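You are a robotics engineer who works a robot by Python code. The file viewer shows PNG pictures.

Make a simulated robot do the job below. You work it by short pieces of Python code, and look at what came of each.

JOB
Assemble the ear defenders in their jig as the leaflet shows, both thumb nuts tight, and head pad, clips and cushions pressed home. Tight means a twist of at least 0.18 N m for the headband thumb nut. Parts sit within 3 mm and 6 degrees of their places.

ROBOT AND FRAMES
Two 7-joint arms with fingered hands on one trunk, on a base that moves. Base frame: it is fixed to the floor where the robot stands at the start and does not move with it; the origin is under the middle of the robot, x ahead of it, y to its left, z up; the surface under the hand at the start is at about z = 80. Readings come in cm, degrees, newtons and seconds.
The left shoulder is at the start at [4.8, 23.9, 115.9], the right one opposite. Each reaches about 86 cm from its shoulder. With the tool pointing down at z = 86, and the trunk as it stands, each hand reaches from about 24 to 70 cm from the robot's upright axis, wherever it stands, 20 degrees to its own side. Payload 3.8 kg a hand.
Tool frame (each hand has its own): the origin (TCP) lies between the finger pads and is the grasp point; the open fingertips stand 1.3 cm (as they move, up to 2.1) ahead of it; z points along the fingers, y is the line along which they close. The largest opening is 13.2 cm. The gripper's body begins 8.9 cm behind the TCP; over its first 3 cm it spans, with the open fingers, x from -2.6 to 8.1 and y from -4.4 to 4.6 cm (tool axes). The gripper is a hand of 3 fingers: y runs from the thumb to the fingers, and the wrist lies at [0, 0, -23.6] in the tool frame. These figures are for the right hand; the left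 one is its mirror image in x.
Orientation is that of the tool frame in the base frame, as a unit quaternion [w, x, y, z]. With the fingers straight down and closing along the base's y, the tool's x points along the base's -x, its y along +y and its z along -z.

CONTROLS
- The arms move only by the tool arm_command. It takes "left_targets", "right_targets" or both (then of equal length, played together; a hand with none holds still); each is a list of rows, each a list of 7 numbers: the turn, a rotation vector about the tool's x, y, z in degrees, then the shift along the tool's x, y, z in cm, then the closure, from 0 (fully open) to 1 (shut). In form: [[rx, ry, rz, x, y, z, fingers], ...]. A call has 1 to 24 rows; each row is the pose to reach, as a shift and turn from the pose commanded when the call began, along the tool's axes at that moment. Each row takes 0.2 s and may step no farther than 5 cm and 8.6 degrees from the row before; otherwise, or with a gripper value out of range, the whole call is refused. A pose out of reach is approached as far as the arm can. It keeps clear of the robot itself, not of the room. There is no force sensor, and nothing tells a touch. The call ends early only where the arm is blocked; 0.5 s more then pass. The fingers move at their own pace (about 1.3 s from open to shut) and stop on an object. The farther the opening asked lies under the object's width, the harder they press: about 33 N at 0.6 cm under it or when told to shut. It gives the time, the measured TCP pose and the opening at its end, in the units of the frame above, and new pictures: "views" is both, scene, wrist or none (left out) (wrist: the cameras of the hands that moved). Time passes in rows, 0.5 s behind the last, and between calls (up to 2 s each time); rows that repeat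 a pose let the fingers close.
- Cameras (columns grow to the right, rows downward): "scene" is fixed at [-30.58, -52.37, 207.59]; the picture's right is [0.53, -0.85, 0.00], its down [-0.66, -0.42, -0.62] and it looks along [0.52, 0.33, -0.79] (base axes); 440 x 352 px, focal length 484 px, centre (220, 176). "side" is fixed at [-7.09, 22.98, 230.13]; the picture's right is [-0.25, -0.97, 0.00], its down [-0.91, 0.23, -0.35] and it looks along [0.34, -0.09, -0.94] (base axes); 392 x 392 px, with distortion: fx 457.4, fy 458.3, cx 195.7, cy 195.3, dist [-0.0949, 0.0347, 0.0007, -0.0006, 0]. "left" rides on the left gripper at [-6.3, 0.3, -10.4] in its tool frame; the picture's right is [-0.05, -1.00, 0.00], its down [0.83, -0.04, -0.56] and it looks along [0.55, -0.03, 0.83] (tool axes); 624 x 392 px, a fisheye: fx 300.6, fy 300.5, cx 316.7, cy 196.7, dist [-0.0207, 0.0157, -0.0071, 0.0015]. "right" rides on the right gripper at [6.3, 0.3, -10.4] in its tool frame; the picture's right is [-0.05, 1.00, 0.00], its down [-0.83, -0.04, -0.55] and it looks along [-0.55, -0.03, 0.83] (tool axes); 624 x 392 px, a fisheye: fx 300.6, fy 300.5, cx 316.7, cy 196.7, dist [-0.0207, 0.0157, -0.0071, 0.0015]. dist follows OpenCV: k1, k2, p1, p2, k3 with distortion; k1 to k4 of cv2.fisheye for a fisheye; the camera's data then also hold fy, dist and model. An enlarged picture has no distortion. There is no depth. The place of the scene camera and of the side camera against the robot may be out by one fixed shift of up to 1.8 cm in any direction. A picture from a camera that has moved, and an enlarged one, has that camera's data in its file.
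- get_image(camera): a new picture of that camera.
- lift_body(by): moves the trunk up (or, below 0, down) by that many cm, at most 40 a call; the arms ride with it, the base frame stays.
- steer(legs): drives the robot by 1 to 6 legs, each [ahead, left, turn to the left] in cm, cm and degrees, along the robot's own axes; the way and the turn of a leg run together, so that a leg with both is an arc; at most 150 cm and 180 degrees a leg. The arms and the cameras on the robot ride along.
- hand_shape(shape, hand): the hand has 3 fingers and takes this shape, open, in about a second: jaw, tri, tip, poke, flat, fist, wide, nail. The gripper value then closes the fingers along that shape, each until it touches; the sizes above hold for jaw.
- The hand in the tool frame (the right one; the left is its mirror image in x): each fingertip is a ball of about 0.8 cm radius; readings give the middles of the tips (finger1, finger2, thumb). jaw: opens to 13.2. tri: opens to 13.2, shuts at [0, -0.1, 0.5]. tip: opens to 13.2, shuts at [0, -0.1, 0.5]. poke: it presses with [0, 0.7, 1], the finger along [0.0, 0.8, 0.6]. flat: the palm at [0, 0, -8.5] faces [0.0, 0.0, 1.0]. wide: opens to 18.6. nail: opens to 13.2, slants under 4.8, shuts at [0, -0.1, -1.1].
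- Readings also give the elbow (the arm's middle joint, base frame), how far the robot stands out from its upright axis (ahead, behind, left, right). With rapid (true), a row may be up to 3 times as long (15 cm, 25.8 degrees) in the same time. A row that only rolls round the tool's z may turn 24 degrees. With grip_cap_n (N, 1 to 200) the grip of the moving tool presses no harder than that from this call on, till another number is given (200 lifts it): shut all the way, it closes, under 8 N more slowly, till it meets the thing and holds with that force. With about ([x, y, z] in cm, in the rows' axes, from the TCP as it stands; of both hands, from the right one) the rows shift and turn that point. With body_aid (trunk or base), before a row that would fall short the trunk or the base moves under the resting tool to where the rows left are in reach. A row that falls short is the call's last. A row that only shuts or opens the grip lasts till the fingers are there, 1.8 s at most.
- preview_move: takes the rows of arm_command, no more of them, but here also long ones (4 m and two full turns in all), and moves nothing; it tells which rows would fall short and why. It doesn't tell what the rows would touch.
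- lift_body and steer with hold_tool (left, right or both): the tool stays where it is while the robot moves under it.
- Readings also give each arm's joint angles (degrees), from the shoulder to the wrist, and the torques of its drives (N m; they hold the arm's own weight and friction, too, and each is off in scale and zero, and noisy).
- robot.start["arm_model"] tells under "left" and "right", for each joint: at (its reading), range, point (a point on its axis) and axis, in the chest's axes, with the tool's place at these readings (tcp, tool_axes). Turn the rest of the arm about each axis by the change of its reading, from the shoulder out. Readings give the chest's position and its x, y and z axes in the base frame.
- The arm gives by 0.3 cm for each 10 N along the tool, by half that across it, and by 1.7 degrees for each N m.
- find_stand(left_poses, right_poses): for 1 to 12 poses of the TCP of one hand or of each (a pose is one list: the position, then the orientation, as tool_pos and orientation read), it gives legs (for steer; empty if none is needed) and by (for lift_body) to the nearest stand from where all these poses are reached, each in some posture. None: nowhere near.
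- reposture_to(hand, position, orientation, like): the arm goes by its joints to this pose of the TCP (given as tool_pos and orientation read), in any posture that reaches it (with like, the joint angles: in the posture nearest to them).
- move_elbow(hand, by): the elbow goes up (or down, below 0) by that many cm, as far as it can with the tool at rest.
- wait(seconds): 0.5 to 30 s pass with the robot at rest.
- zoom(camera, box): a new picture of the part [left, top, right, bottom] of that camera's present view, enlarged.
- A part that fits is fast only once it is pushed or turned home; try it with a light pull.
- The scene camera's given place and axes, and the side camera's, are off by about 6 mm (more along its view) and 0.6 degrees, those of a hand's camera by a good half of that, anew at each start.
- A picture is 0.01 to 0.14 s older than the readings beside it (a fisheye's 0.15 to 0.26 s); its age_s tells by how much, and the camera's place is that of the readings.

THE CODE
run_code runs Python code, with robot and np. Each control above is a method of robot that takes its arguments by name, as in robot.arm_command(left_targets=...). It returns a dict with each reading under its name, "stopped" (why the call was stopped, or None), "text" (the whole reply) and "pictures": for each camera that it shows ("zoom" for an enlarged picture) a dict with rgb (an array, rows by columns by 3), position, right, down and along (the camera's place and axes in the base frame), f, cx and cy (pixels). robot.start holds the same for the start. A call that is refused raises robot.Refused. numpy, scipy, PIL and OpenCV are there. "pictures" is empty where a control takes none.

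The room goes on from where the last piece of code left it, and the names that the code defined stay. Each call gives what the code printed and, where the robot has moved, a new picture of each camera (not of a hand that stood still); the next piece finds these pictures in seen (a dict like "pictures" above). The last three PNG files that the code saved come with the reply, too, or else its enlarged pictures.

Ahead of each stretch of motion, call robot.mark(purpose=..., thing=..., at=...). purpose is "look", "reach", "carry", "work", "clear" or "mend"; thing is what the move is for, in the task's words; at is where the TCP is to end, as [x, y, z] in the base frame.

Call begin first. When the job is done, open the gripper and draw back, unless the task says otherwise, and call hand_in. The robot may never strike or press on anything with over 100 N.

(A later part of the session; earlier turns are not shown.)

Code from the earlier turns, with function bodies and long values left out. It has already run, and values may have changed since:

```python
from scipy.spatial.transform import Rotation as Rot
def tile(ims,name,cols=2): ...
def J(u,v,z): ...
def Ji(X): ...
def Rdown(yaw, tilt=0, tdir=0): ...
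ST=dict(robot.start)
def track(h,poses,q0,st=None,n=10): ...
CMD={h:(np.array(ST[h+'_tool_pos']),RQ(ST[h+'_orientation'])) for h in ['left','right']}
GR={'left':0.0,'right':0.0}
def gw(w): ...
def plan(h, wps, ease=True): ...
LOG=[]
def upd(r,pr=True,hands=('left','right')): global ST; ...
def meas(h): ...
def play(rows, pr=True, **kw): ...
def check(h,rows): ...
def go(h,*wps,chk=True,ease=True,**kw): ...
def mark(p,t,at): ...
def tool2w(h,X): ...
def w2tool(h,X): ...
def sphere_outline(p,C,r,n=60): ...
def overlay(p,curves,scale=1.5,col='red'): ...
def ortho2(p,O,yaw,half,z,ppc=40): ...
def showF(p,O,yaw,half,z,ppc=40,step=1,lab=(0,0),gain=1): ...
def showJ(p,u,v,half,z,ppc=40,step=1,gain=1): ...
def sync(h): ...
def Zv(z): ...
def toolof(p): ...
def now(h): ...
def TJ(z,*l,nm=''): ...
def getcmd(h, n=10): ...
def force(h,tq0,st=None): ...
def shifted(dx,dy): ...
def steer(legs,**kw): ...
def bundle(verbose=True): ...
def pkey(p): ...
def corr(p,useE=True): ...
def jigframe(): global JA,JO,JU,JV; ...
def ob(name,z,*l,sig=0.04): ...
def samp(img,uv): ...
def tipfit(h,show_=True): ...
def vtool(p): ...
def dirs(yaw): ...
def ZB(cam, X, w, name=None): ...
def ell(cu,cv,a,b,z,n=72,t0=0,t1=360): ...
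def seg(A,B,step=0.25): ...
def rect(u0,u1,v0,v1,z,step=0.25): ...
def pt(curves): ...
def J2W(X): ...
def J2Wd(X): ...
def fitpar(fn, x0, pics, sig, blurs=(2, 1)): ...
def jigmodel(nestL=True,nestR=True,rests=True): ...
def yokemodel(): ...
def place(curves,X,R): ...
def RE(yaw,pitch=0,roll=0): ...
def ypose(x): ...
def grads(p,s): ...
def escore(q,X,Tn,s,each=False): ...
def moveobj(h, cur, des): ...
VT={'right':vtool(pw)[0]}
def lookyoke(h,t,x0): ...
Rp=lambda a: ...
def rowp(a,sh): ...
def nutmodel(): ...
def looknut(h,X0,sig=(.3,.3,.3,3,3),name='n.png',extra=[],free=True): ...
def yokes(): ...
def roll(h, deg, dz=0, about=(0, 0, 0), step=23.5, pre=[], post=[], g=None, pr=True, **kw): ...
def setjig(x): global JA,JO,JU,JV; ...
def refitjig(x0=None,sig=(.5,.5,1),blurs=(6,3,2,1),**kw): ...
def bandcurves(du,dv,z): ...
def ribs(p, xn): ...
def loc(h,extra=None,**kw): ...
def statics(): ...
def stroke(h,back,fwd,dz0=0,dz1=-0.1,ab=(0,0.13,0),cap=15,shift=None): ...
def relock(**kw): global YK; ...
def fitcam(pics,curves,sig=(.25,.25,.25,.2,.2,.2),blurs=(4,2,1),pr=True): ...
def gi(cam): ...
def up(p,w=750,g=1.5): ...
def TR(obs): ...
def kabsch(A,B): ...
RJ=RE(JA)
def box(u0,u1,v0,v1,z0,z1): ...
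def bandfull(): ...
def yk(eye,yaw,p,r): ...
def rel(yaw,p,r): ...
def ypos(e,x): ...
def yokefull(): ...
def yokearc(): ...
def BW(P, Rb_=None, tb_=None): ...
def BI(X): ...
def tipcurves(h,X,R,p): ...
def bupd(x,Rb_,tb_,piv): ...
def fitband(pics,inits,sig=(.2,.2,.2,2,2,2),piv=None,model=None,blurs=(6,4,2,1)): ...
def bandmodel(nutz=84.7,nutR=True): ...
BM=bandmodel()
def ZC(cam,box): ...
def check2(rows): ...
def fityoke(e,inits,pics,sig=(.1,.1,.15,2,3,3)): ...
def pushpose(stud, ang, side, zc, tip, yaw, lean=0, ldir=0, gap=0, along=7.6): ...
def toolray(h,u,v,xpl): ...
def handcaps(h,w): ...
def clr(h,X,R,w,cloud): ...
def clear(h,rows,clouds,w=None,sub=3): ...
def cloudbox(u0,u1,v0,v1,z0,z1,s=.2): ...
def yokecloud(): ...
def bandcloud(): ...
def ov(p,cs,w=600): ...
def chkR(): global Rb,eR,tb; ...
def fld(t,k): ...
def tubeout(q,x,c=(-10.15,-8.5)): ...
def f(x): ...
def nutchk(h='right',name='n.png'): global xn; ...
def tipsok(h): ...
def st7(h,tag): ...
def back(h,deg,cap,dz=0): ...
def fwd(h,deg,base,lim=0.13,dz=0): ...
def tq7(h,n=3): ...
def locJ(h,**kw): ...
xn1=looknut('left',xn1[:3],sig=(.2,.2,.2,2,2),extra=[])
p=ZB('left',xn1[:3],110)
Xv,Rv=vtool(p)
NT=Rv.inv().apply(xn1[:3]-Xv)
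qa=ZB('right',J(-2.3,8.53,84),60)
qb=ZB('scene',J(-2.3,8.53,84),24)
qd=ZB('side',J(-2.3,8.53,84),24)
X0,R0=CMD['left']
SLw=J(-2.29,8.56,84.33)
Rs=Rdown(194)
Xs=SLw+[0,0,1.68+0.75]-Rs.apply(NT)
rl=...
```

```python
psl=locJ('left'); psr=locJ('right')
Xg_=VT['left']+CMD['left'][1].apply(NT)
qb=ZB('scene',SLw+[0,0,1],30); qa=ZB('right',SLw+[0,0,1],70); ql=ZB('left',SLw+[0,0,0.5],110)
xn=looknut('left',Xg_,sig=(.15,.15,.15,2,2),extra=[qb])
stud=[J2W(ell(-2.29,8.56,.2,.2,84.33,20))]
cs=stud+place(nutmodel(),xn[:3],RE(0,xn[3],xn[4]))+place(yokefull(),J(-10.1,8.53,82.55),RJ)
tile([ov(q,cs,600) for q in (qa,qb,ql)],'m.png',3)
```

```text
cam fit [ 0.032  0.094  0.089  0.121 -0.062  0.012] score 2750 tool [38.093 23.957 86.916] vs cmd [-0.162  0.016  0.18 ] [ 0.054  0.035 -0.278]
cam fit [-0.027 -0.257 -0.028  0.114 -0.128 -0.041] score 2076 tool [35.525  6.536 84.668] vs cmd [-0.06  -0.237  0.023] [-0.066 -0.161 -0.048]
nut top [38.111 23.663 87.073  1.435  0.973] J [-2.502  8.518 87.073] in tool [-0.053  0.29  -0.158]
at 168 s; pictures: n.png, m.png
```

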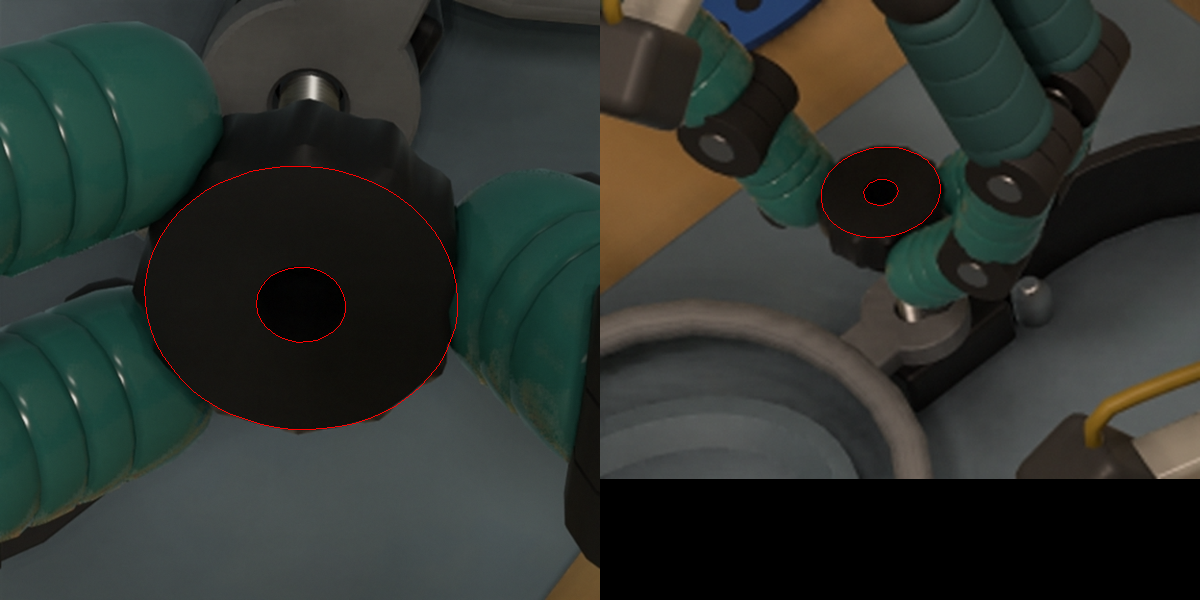

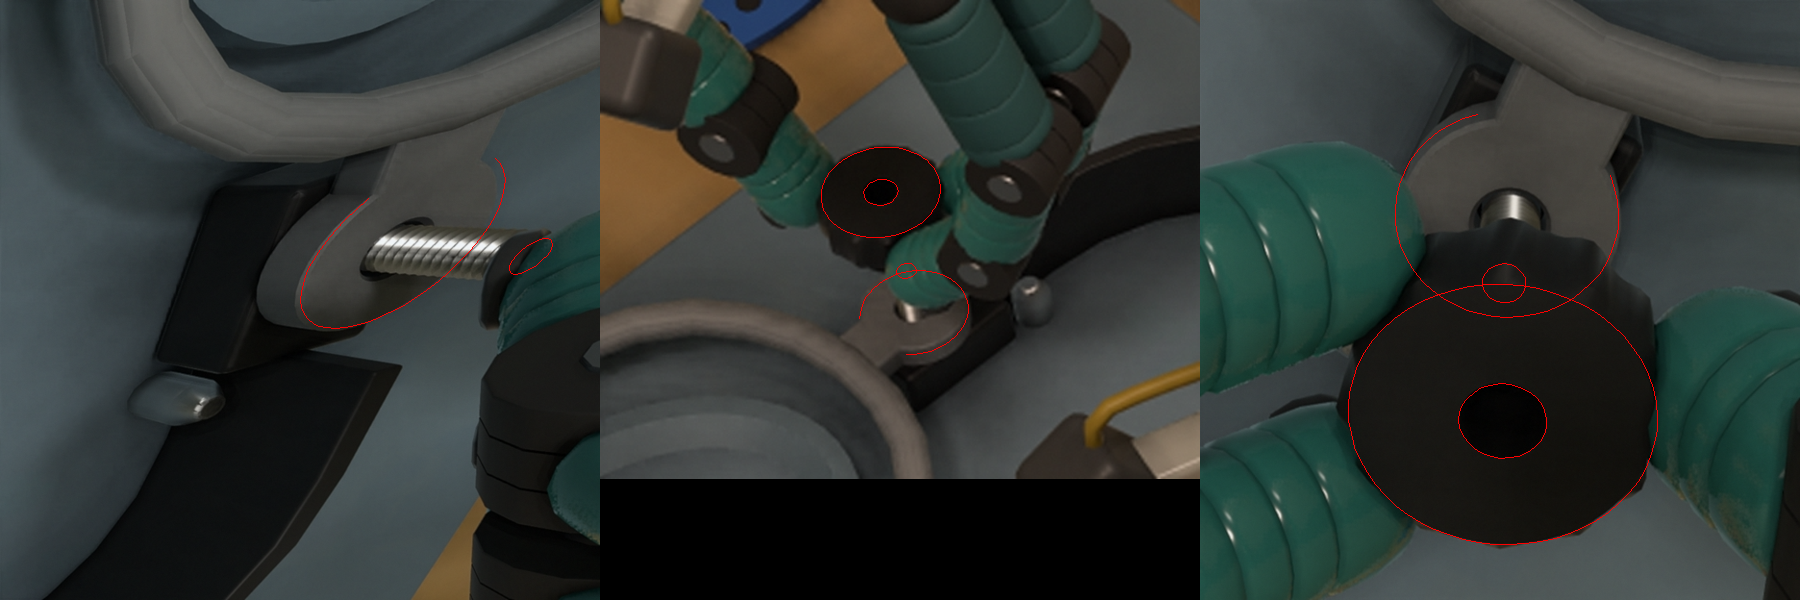

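```python
X0,R0=CMD['left']; d=SLw+[0,0,1.68+0.2]-xn[:3]; print(d)
go('left',(X0+d,R0,1.0,0.35),ease=False)
```

```text
[ 0.216  0.006 -0.863]
3 rows; every row is in reach
t=168.4 left at [38.37 23.91 85.79] d=[-0.102 -0.037 -0.083] dR=[-0.    -0.    -0.219] w=1.68 elbow=[21.22, 47.3, 116.16] v=29.0
   q=[72.0, 82.0, -67.6, 123.8, -96.4, 77.0, 163.1] tq=[9.61, 7.13, 6.46, 0.4, 0.01, -0.19, -0.1]
   tips=[[-1.09, 1.78, 0.53], [1.23, 1.78, 0.59], [-0.03, -1.6, 0.46]]
at 168 s; pictures: scene, left, side
```

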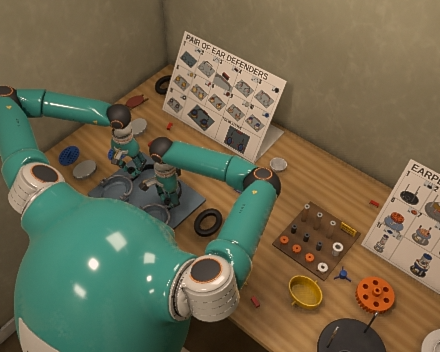

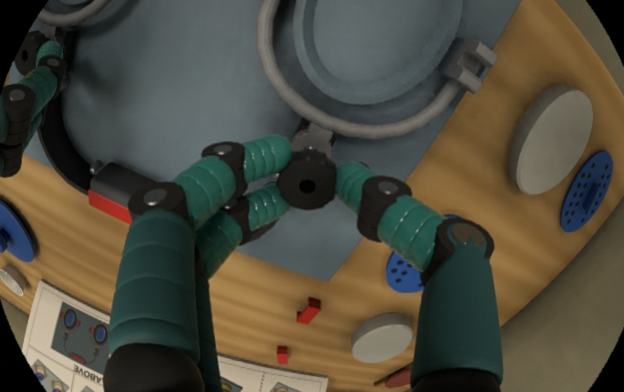

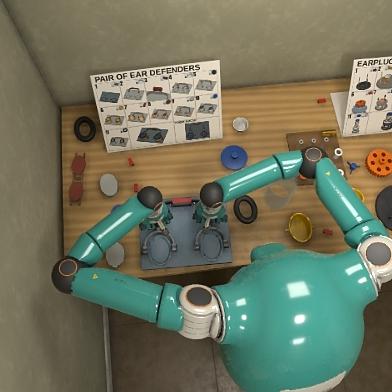

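```python
def nutL(z=None):
    global xn
    psl=locJ('left'); Xg_=VT['left']+CMD['left'][1].apply(NT); qb=ZB('scene',SLw+[0,0,1],30)
    xn=looknut('left',Xg_,sig=(.15,.15,.15,2,2),extra=[qb]); print('tcp',Ji(VT['left']),'off',Ji(xn[:3])-Ji(SLw))
nutL()
```

```text
cam fit [ 0.308  0.112  0.039  0.16  -0.071  0.163] score 2548 tool [38.283 23.952 86.05 ] vs cmd [-0.189  0.005  0.177] [ 0.062  0.198 -0.344]
nut top [38.42  23.68  86.003 -0.424  1.319] J [-2.2    8.586 86.003] in tool [0.069 0.297 0.046]
tcp [-2.381  8.832 86.05 ] off [0.09  0.026 1.673]
at 168 s; pictures: n.png
```

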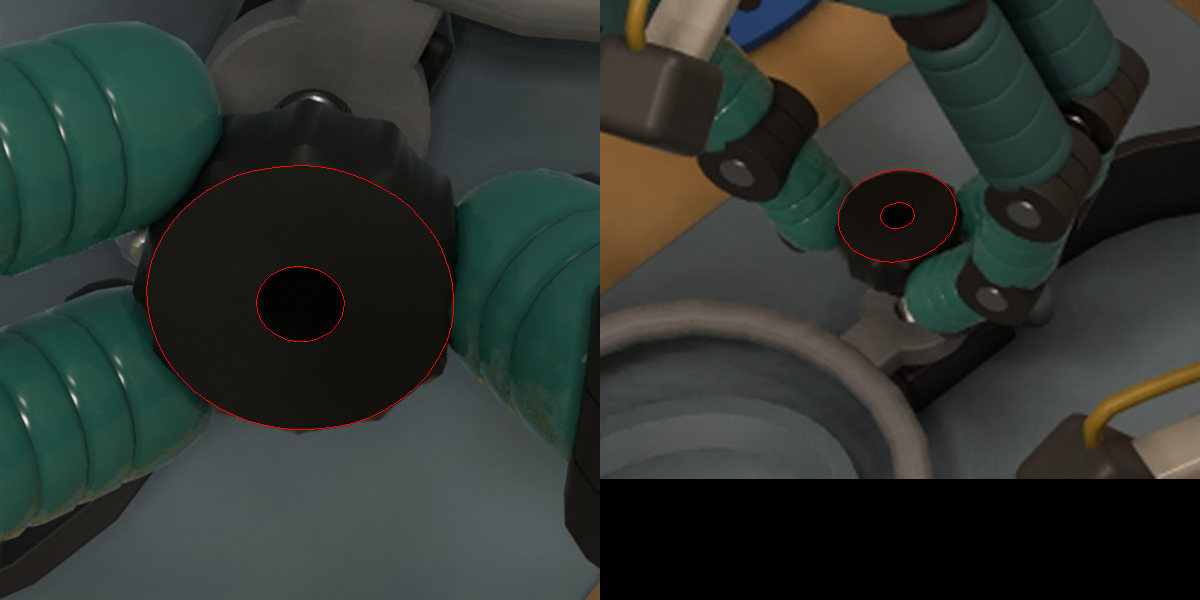

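```python
NT=np.array([0.0,0.29,-0.05]); X0,R0=CMD['left']; tqL0=list(ST['left_joint torques'])
go('left',(X0+RJ.apply([-0.03,-0.02,-0.92]),R0,1.0,0.25),ease=False); print(force('left',tqL0))
```

```text
4 rows; every row is in reach
t=169.5 left at [38.28 23.98 85.04] d=[-0.159  0.047  0.087] dR=[ 0.014 -0.114 -0.105] w=1.68 elbow=[21.07, 47.18, 115.98] v=28.8
   q=[71.1, 81.6, -68.0, 123.5, -97.5, 76.3, 163.2] tq=[9.28, 6.37, 6.32, 0.93, 0.09, -0.48, -0.13]
   tips=[[-1.13, 1.71, 0.45], [1.28, 1.67, 0.45], [-0.03, -1.6, 0.46]]
[ 0.002  1.407  1.497 -0.03   0.059  0.034]
at 169 s; pictures: scene, left, side
```

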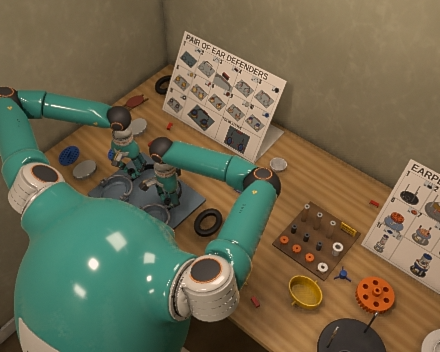

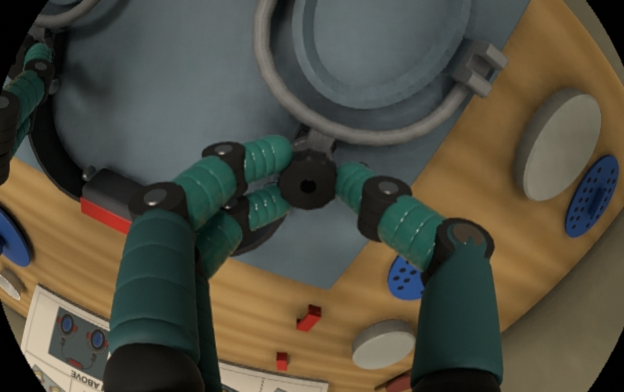

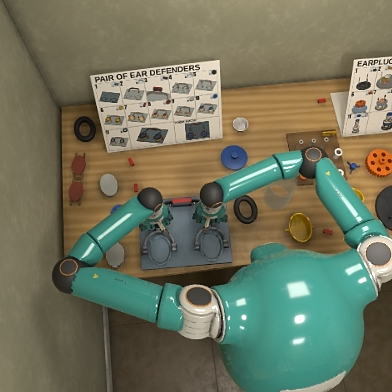

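```python
nutL()
```

```text
cam fit [0.197 0.157 0.087 0.307 0.077 0.101] score 2326 tool [38.316 23.968 85.15 ] vs cmd [-0.123  0.035  0.197] [ 0.112  0.178 -0.213]
nut top [38.362 23.712 85.238  0.986 -0.152] J [-2.263  8.609 85.238] in tool [-0.016  0.259 -0.089]
tcp [-2.351  8.853 85.15 ] off [0.027 0.049 0.908]
at 169 s; pictures: n.png
```

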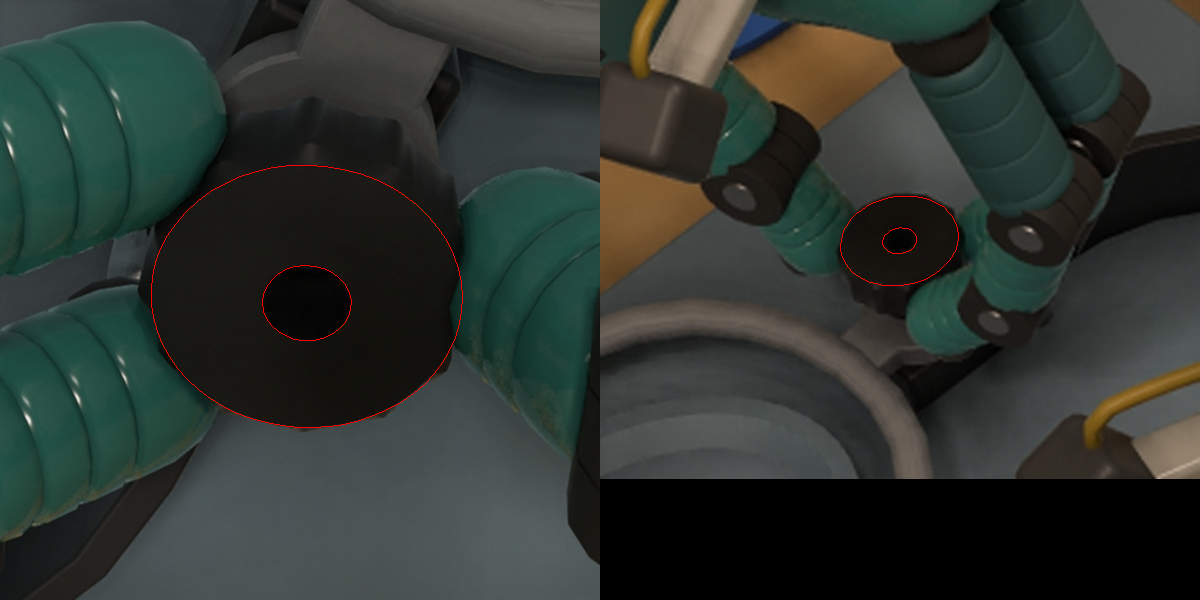

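```python
AB=(-0.01,0.27,0)
mark('work','left thumb nut',SLw+[0,0,0.45])
r=robot.preview_move(left_targets=[[0,0,23.2*k,0,0,0,1.0] for k in range(1,15)]); print(r['text'].split('\n')[0])
def fwd(h,deg,base,lim=0.16,dz=0,step=22):
    roll(h,deg,dz,AB,step=step,pr=False); st7(h,' turn'); print('      F',np.round(force(h,tqL0)[:3],1),'d',meas(h)[0]-CMD[h][0]); return tipsok(h) and abs(ST[h+'_joint torques'][6]-base)<lim
if 'every row' in r['text']:
    for k in range(3):
        if not fwd('left',108,-0.14,dz=-0.03): break
```

```text
every row is in reach
 turn t 170.9 z [38.89, 23.94, 84.97] w 1.67 [[-1.28, 1.43, 0.38], [1.24, 1.92, 0.55], [-0.03, -1.6, 0.46]] q7 56.1 tq7 -0.55
      F [3.1 8.3 2.3] d [0.127 0.3   0.047]
at 171 s; pictures: scene, left, side
```

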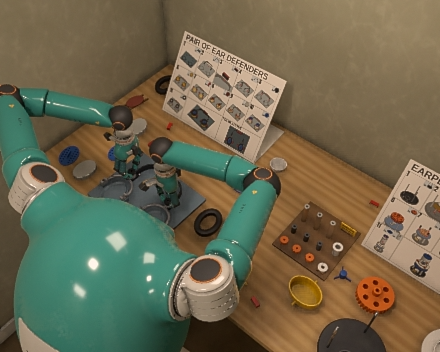

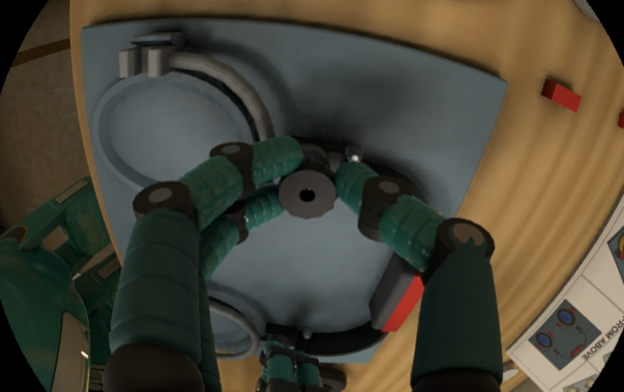

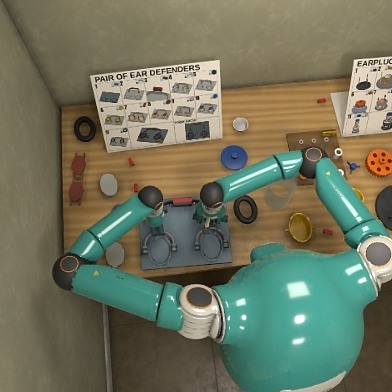

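```python
nutL()
```

```text
cam fit [-0.082 -0.328 -0.002 -0.285  0.113  0.002] score 2089 tool [38.73  24.054 85.04 ] vs cmd [-0.033  0.414  0.117] [ 0.396 -0.221  0.722]
nut top [38.432 23.68  85.182 -0.072  0.066] J [-2.189  8.589 85.182] in tool [ 0.389  0.276 -0.146]
tcp [-1.957  9.007 85.04 ] off [0.101 0.029 0.852]
at 171 s; pictures: n.png
```

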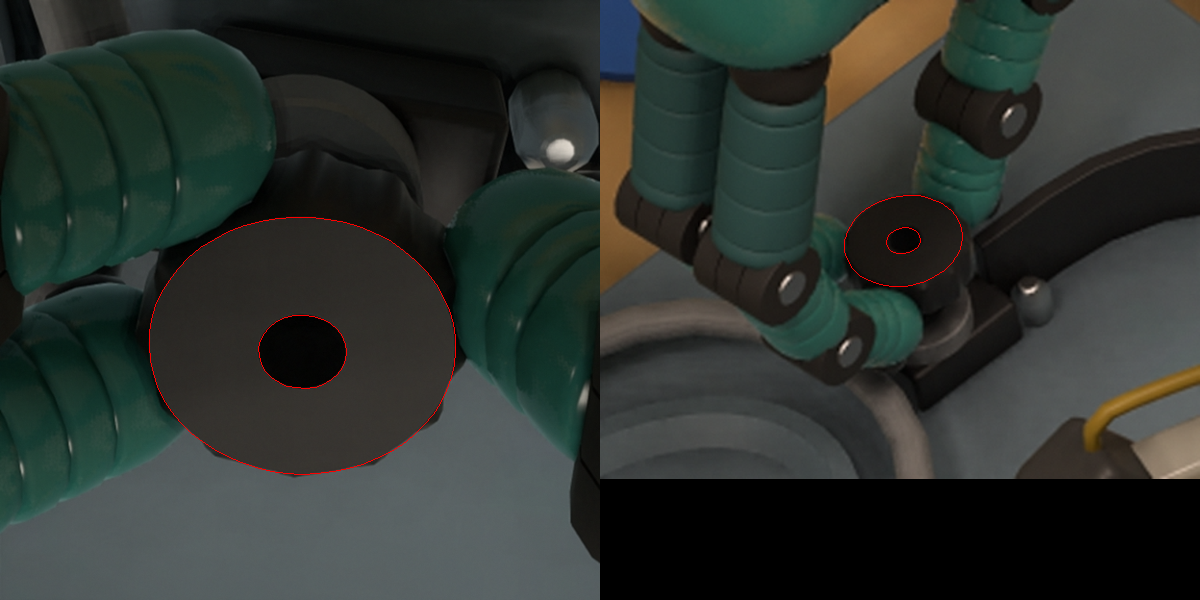

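```python
mark('mend','left thumb nut',SLw+[0,0,0.8])
X0,R0=CMD['left']
roll('left',-106,0.1,AB,step=21.2,g=gw(3.3),pr=True); print(force('left',tqL0))
```

```text
t=172.3 left at [38.31 23.89 85.07] d=[-0.138 -0.044  0.047] dR=[ 0.126 -0.102  0.048] w=3.35 elbow=[21.21, 47.06, 116.16] v=28.8
   q=[72.0, 81.6, -69.3, 123.5, -97.5, 75.8, 161.5] tq=[9.14, 6.57, 6.28, 0.62, 0.04, -0.09, -0.14]
   tips=[[-1.09, 2.55, 0.56], [1.18, 2.49, 0.49], [-0.06, -2.62, 0.42]]
[ 0.37   0.323  0.984 -0.113  0.     0.046]
at 172 s; pictures: scene, left, side
```

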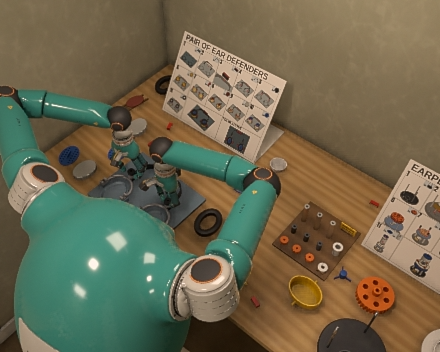

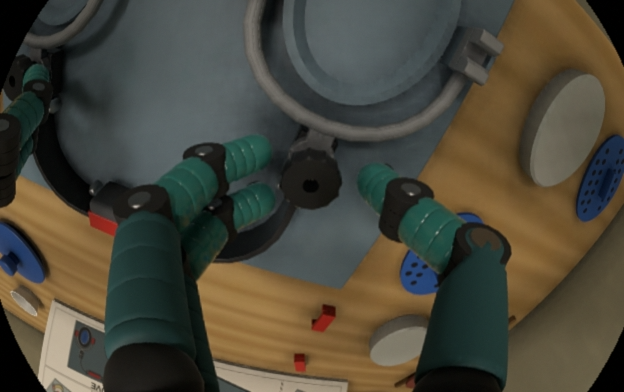

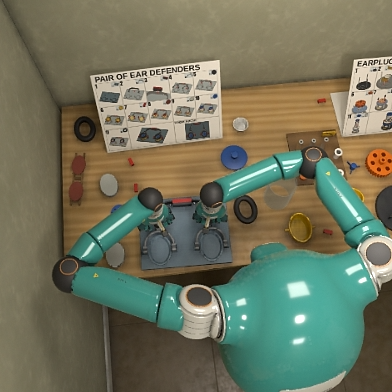

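```python
nutL()
qs=ZB('side',J(-4,0,82),110); qc=ZB('scene',J(-4,0,82),110)
seat=place(yokefull(),J(-10.12,8.53,82.46),RJ)+place(yokefull(),J(-10.15,-8.53,82.46),RJ)
tile([ov(q,jigmodel()+seat+[J2W(c) for c in BM],850) for q in (qs,qc)],'m.png',2)
```

```text
cam fit [ 0.418  0.088  0.011  0.111 -1.312  1.965] score 1672 tool [38.336 23.905 85.118] vs cmd [-0.113 -0.03   0.095] [ 0.155  0.057 -2.444]
nut top [38.324 23.741 85.188  0.628 -0.025] J [-2.305  8.631 85.188] in tool [-0.039  0.159 -0.071]
tcp [-2.321  8.794 85.118] off [-0.015  0.071  0.858]
at 172 s; pictures: n.png, m.png
```

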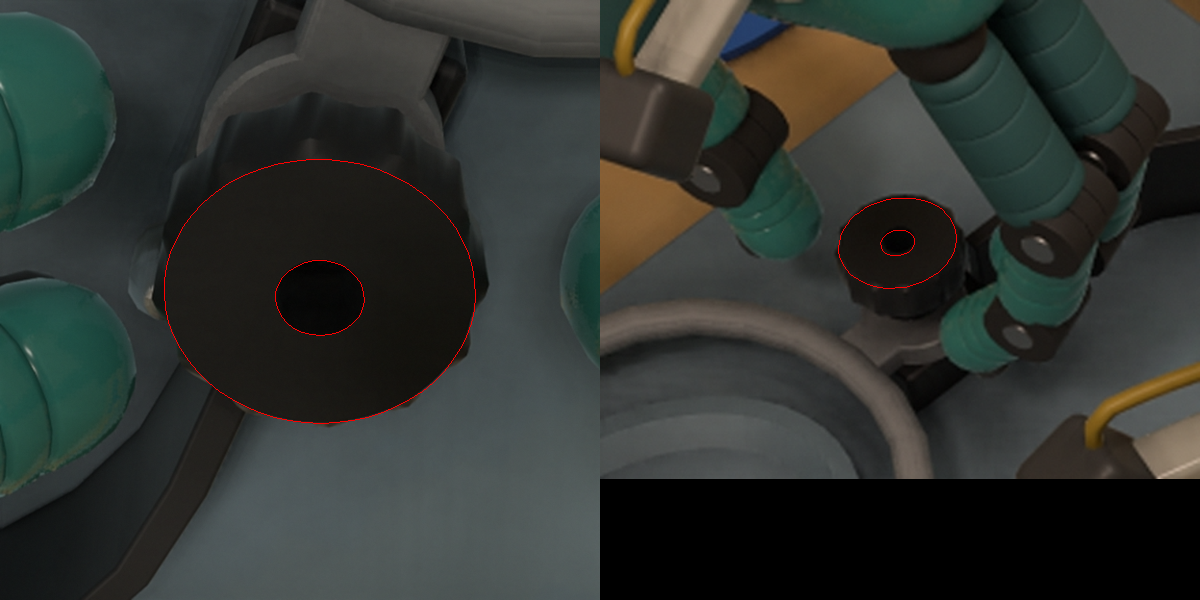

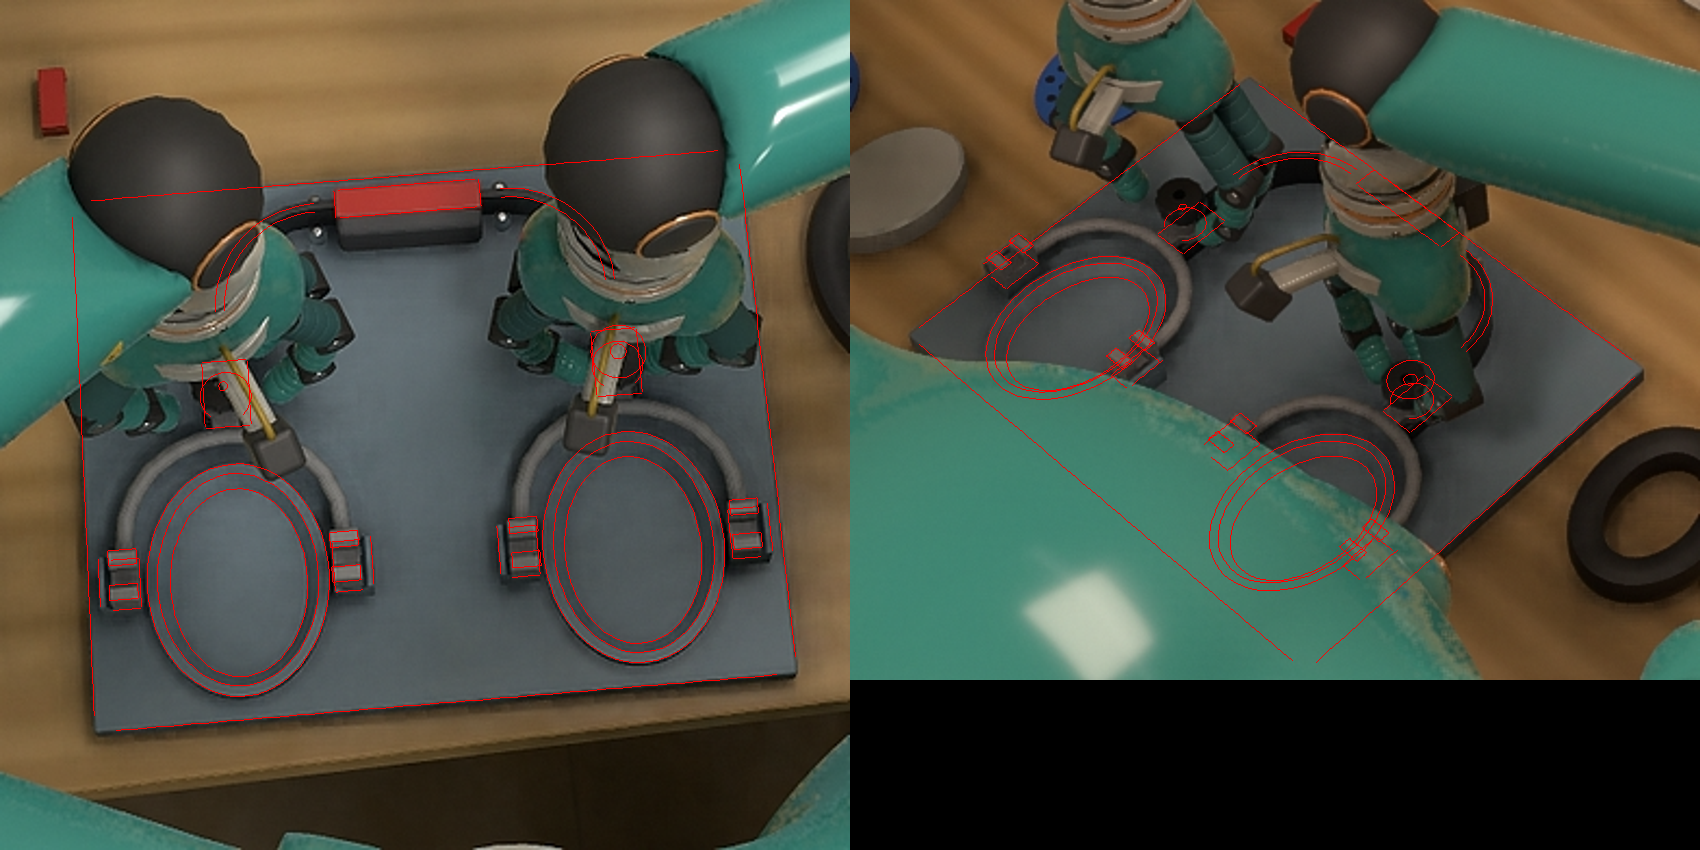

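```python
AB=(-0.02,0.18,0)
mark('work','left thumb nut',SLw+[0,0,0.5])
def cycle(h,backdeg,fwddeg,dz,cap,base,lim=0.17,first=False):
    go_=gw(3.2); rows=[]
    if backdeg:
        n=int(np.ceil(backdeg/21)); rows+=[[0,0,0,0,0,0,go_]]+[[0,0,-backdeg*k/n,0,0,0,go_] for k in range(1,n+1)]
    rows+=[[0,0,-backdeg,0,0,0,1.0]]
    n=int(np.ceil(fwddeg/20)); rows+=[[0,0,-backdeg+fwddeg*k/n,0,0,-dz*k/n,1.0] for k in range(1,n+1)]
    r=robot.arm_command(**{h+'_targets':[[float(v) for v in x] for x in rows]},about=[float(v) for v in AB],grip_cap_n=cap); LOG.append(r['text'])
    X0,R0=CMD[h]; Rz=Rot.from_euler('z',fwddeg-backdeg,degrees=True); a=np.array(AB)
    CMD[h]=(X0+R0.apply(a-Rz.apply(a)+[0,0,-dz]),R0*Rz); GR[h]=1.0; upd(r,False)
    if r.get('stopped') or 'short' in r['text']: print(r['text']); return False
    st7(h,'cyc'); F=force(h,tqL0)[:3]; print('      F',np.round(F,1),'d',np.round(meas(h)[0]-CMD[h][0],2))
    return tipsok(h) and abs(ST[h+'_joint torques'][6]-base)<lim and np.linalg.norm(F)<6.5
if cycle('left',0,76,-0.02,12,-0.14):
    for k in range(2):
        if not cycle('left',76,76,-0.025,12,-0.14): break
```

```text
cyc t 174.6 z [38.57, 23.86, 85.01] w 1.58 [[-1.22, 1.81, 0.48], [1.18, 1.75, 0.44], [-0.01, -1.57, 0.39]] q7 85.4 tq7 -0.19
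      F [ 2.1  1.4 -0.5] d [-0.07  0.04  0.01]
cyc t 178.7 z [38.53, 23.56, 84.95] w 1.92 [[-1.12, 1.74, 0.49], [1.13, 1.5, 0.53], [0.12, -1.7, 0.27]] q7 85.5 tq7 -0.21
      F [ 1.6 -2.4 -0.8] d [-0.11 -0.26 -0.03]
cyc t 183.1 z [38.4, 23.82, 84.88] w 1.88 [[-1.19, 1.55, 0.49], [1.18, 1.64, 0.47], [0.0, -1.76, 0.32]] q7 85.6 tq7 -0.18
      F [-0.1 -1.2  2. ] d [-0.24  0.   -0.07]
at 183 s; pictures: scene, left, side
```

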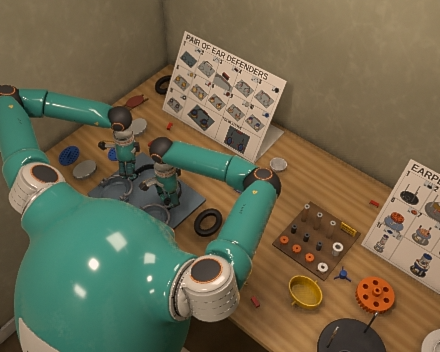

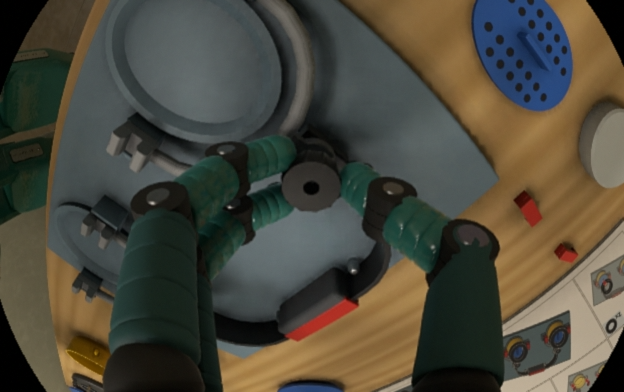

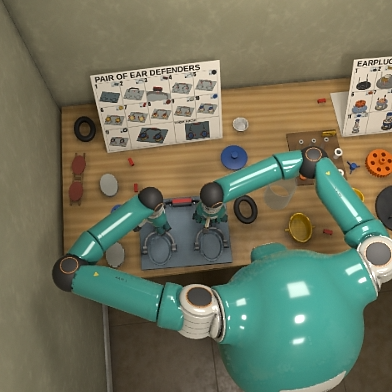

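```python
NT=np.array([-0.02,0.18,-0.05]); nutL()
```

```text
cam fit [ 0.046 -0.094  0.226 -0.03   0.102 -0.463] score 2241 tool [38.395 23.581 84.886] vs cmd [-0.242 -0.234 -0.067] [-0.04  -0.029  0.422]
nut top [38.289 23.494 85.001  0.101 -0.536] J [-2.298  8.381 85.001] in tool [ 0.031  0.134 -0.116]
tcp [-2.208  8.485 84.886] off [-0.008 -0.179  0.671]
at 183 s; pictures: n.png
```

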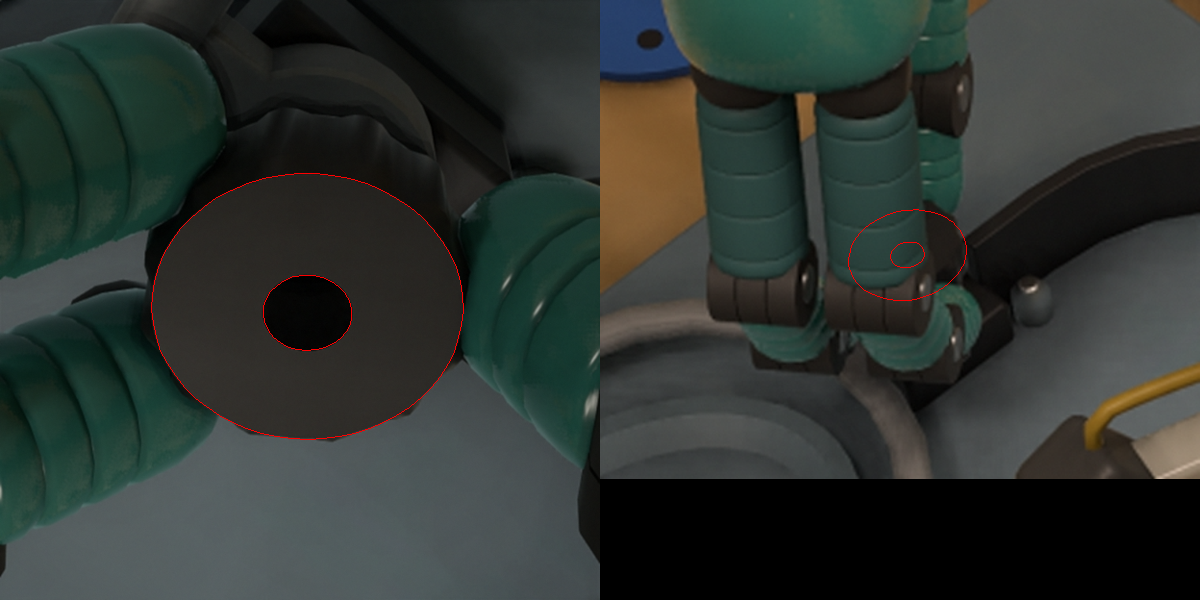

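```python
AB=(0.0,0.15,0)
for k in range(5):
    if not cycle('left',76,76,-0.015,14,-0.17): break
```

```text
cyc t 187.6 z [38.52, 23.73, 84.9] w 1.69 [[-1.19, 1.55, 0.49], [1.18, 1.72, 0.52], [0.03, -1.81, 0.47]] q7 85.2 tq7 -0.19
      F [ 0.4 -0.5 -0.7] d [-0.12 -0.09 -0.04]
cyc t 191.7 z [38.59, 23.75, 84.98] w 1.79 [[-1.2, 1.69, 0.48], [1.25, 1.57, 0.49], [0.03, -1.81, 0.47]] q7 85.2 tq7 -0.19
      F [ 1.  -1.4 -0.1] d [-0.05 -0.07  0.06]
cyc t 195.8 z [38.6, 23.73, 84.99] w 1.67 [[-1.22, 1.54, 0.43], [1.25, 1.57, 0.49], [0.03, -1.81, 0.47]] q7 85.2 tq7 -0.13
      F [-0.5 -2.  -0.3] d [-0.04 -0.09  0.08]
cyc t 200.1 z [38.57, 23.75, 84.98] w 1.7 [[-1.22, 1.54, 0.43], [1.25, 1.57, 0.49], [0.03, -1.81, 0.47]] q7 85.7 tq7 -0.12
      F [0.2 0.3 2.6] d [-0.07 -0.07  0.09]
cyc t 204.1 z [38.52, 23.72, 84.93] w 1.78 [[-1.22, 1.54, 0.43], [1.25, 1.57, 0.49], [-0.01, -1.75, 0.37]] q7 85.6 tq7 -0.15
      F [0.8 0.9 0.1] d [-0.12 -0.1   0.05]
at 204 s; pictures: scene, side
```

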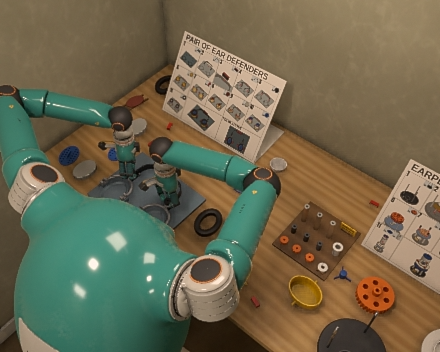

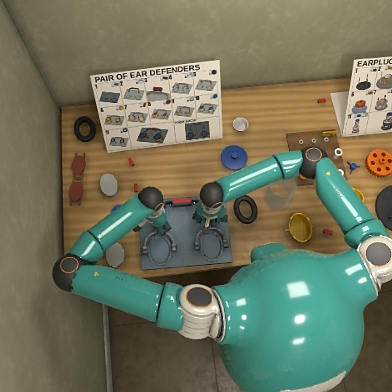

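```python
nutL()
psr=locJ('right'); qa=ZB('right',SLw+[0,0,0],70); ql=ZB('left',SLw+[0,0,0.5],70); qr=ZB('right',J(-2.3,-8.5,84.8),70)
tile([up(qa,600),up(ql,600,2),up(qr,600,2)],'m.png',3)
```

```text
cam fit [-0.11  -0.038  0.174 -0.162  0.306 -1.153] score 2113 tool [38.408 23.597 84.805] vs cmd [-0.229 -0.218 -0.072] [-0.095  0.346  1.116]
nut top [38.341 23.497 84.886  0.233 -0.628] J [-2.247  8.393 84.886] in tool [ 0.059  0.105 -0.081]
tcp [-2.198  8.503 84.805] off [ 0.043 -0.167  0.556]
cam fit [-0.041 -0.211  0.019  0.046 -0.089 -0.009] score 2130 tool [35.486  6.53  84.704] vs cmd [-0.099 -0.243  0.058] [-0.035 -0.162  0.182]
at 204 s; pictures: n.png, m.png
```

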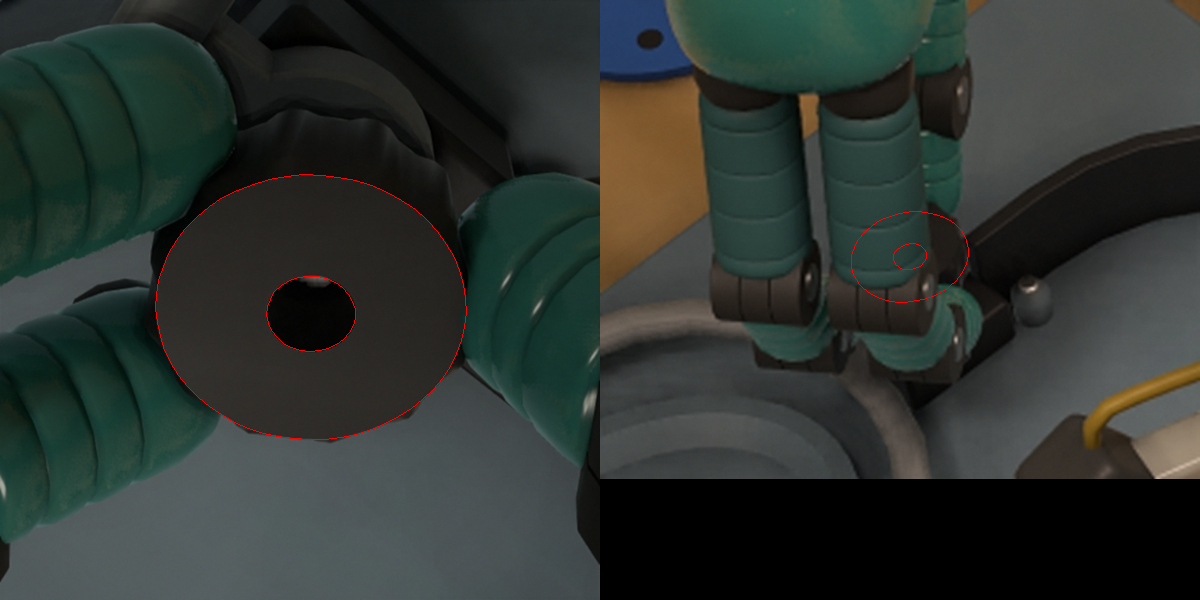

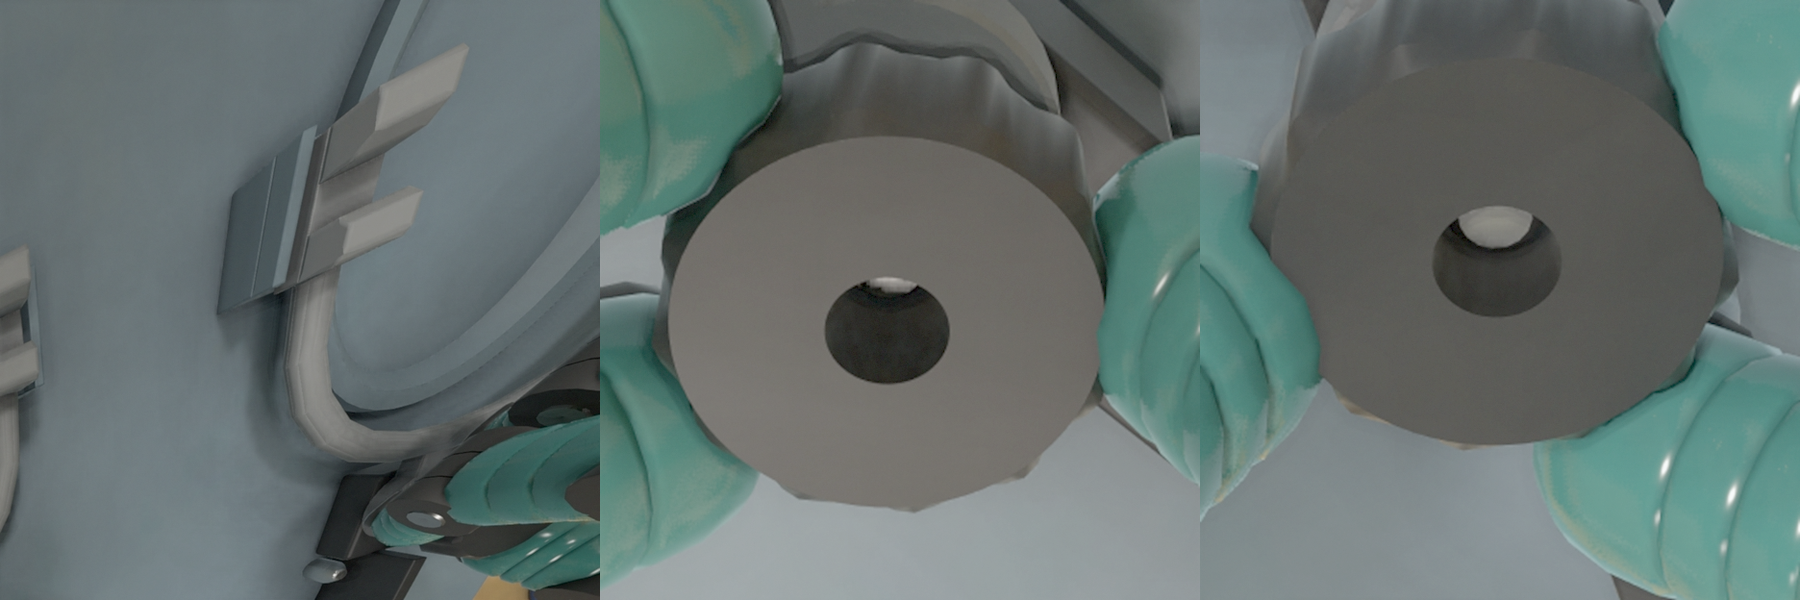

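```python
for k in range(6):
    if not cycle('left',76,76,-0.015,14,-0.16): break
ql=ZB('left',SLw+[0,0,0.5],70); tile([up(ql,600,2),up(qr,600,2)],'m.png',2)
```

```text
cyc t 208.6 z [38.6, 23.62, 84.85] w 1.78 [[-1.22, 1.54, 0.43], [1.25, 1.57, 0.49], [-0.01, -1.71, 0.35]] q7 85.2 tq7 -0.23
      F [ 0.5 -2.5  1.3] d [-0.04 -0.2  -0.01]
cyc t 213.1 z [38.56, 23.73, 84.9] w 1.81 [[-1.22, 1.54, 0.43], [1.15, 1.5, 0.43], [0.04, -1.81, 0.4]] q7 85.2 tq7 -0.19
      F [ 1.1 -2.3 -1.1] d [-0.08 -0.09  0.05]
cyc t 217.2 z [38.57, 23.72, 84.91] w 1.7 [[-1.18, 1.54, 0.55], [1.17, 1.57, 0.46], [0.04, -1.81, 0.4]] q7 85.2 tq7 -0.2
      F [-0.5 -1.9 -0.4] d [-0.07 -0.1   0.08]
cyc t 221.2 z [38.57, 23.84, 84.87] w 1.79 [[-1.16, 1.61, 0.49], [1.17, 1.57, 0.46], [0.05, -1.7, 0.37]] q7 85.4 tq7 -0.12
      F [ 1.7 -1.4 -2.2] d [-0.07  0.02  0.05]
cyc t 225.7 z [38.53, 23.73, 84.87] w 1.69 [[-1.16, 1.59, 0.42], [1.17, 1.57, 0.46], [0.05, -1.7, 0.37]] q7 85.4 tq7 -0.14
      F [ 1.7  0.4 -0.6] d [-0.11 -0.09  0.07]
cyc t 230.2 z [38.55, 23.74, 84.91] w 1.65 [[-1.22, 1.66, 0.57], [1.17, 1.57, 0.46], [0.05, -1.7, 0.37]] q7 85.4 tq7 -0.08
      F [ 1.5  0.1 -0.1] d [-0.09 -0.08  0.12]
at 230 s; pictures: scene, side, m.png
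```

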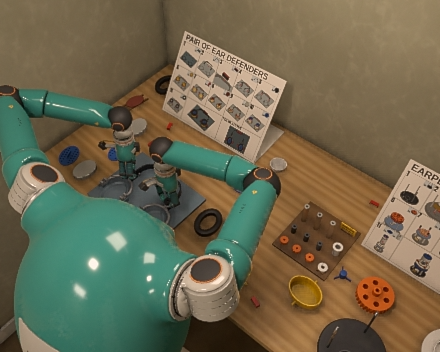

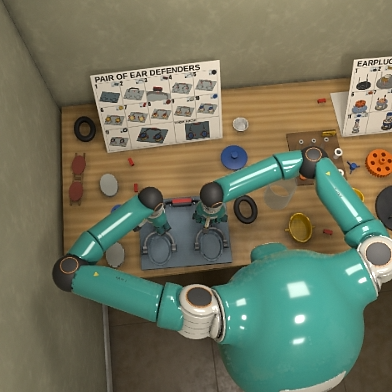

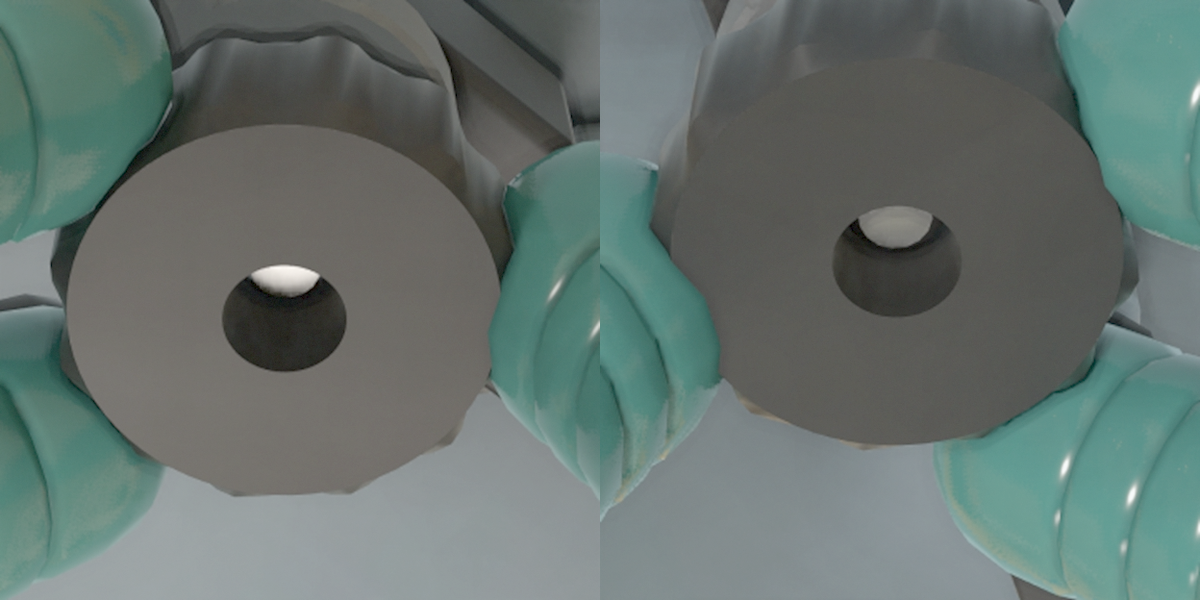

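```python
for k in range(2):
    if not cycle('left',76,76,-0.02,18,-0.16,lim=0.14): break
ql=ZB('left',SLw+[0,0,0.5],70); tile([up(ql,600,2),up(qr,600,2)],'m.png',2)
```

```text
cyc t 234.3 z [38.56, 23.8, 84.9] w 1.48 [[-1.26, 1.61, 0.46], [1.17, 1.57, 0.46], [0.05, -1.7, 0.37]] q7 85.6 tq7 -0.18
      F [ 0.1  2.9 -1.2] d [-0.08 -0.02  0.13]
cyc t 238.8 z [38.6, 23.78, 84.89] w 1.58 [[-1.26, 1.61, 0.46], [1.17, 1.57, 0.46], [0.05, -1.7, 0.37]] q7 85.5 tq7 -0.14
      F [ 2.3 -0.7 -2. ] d [-0.04 -0.04  0.14]
at 239 s; pictures: scene, side, m.png
```

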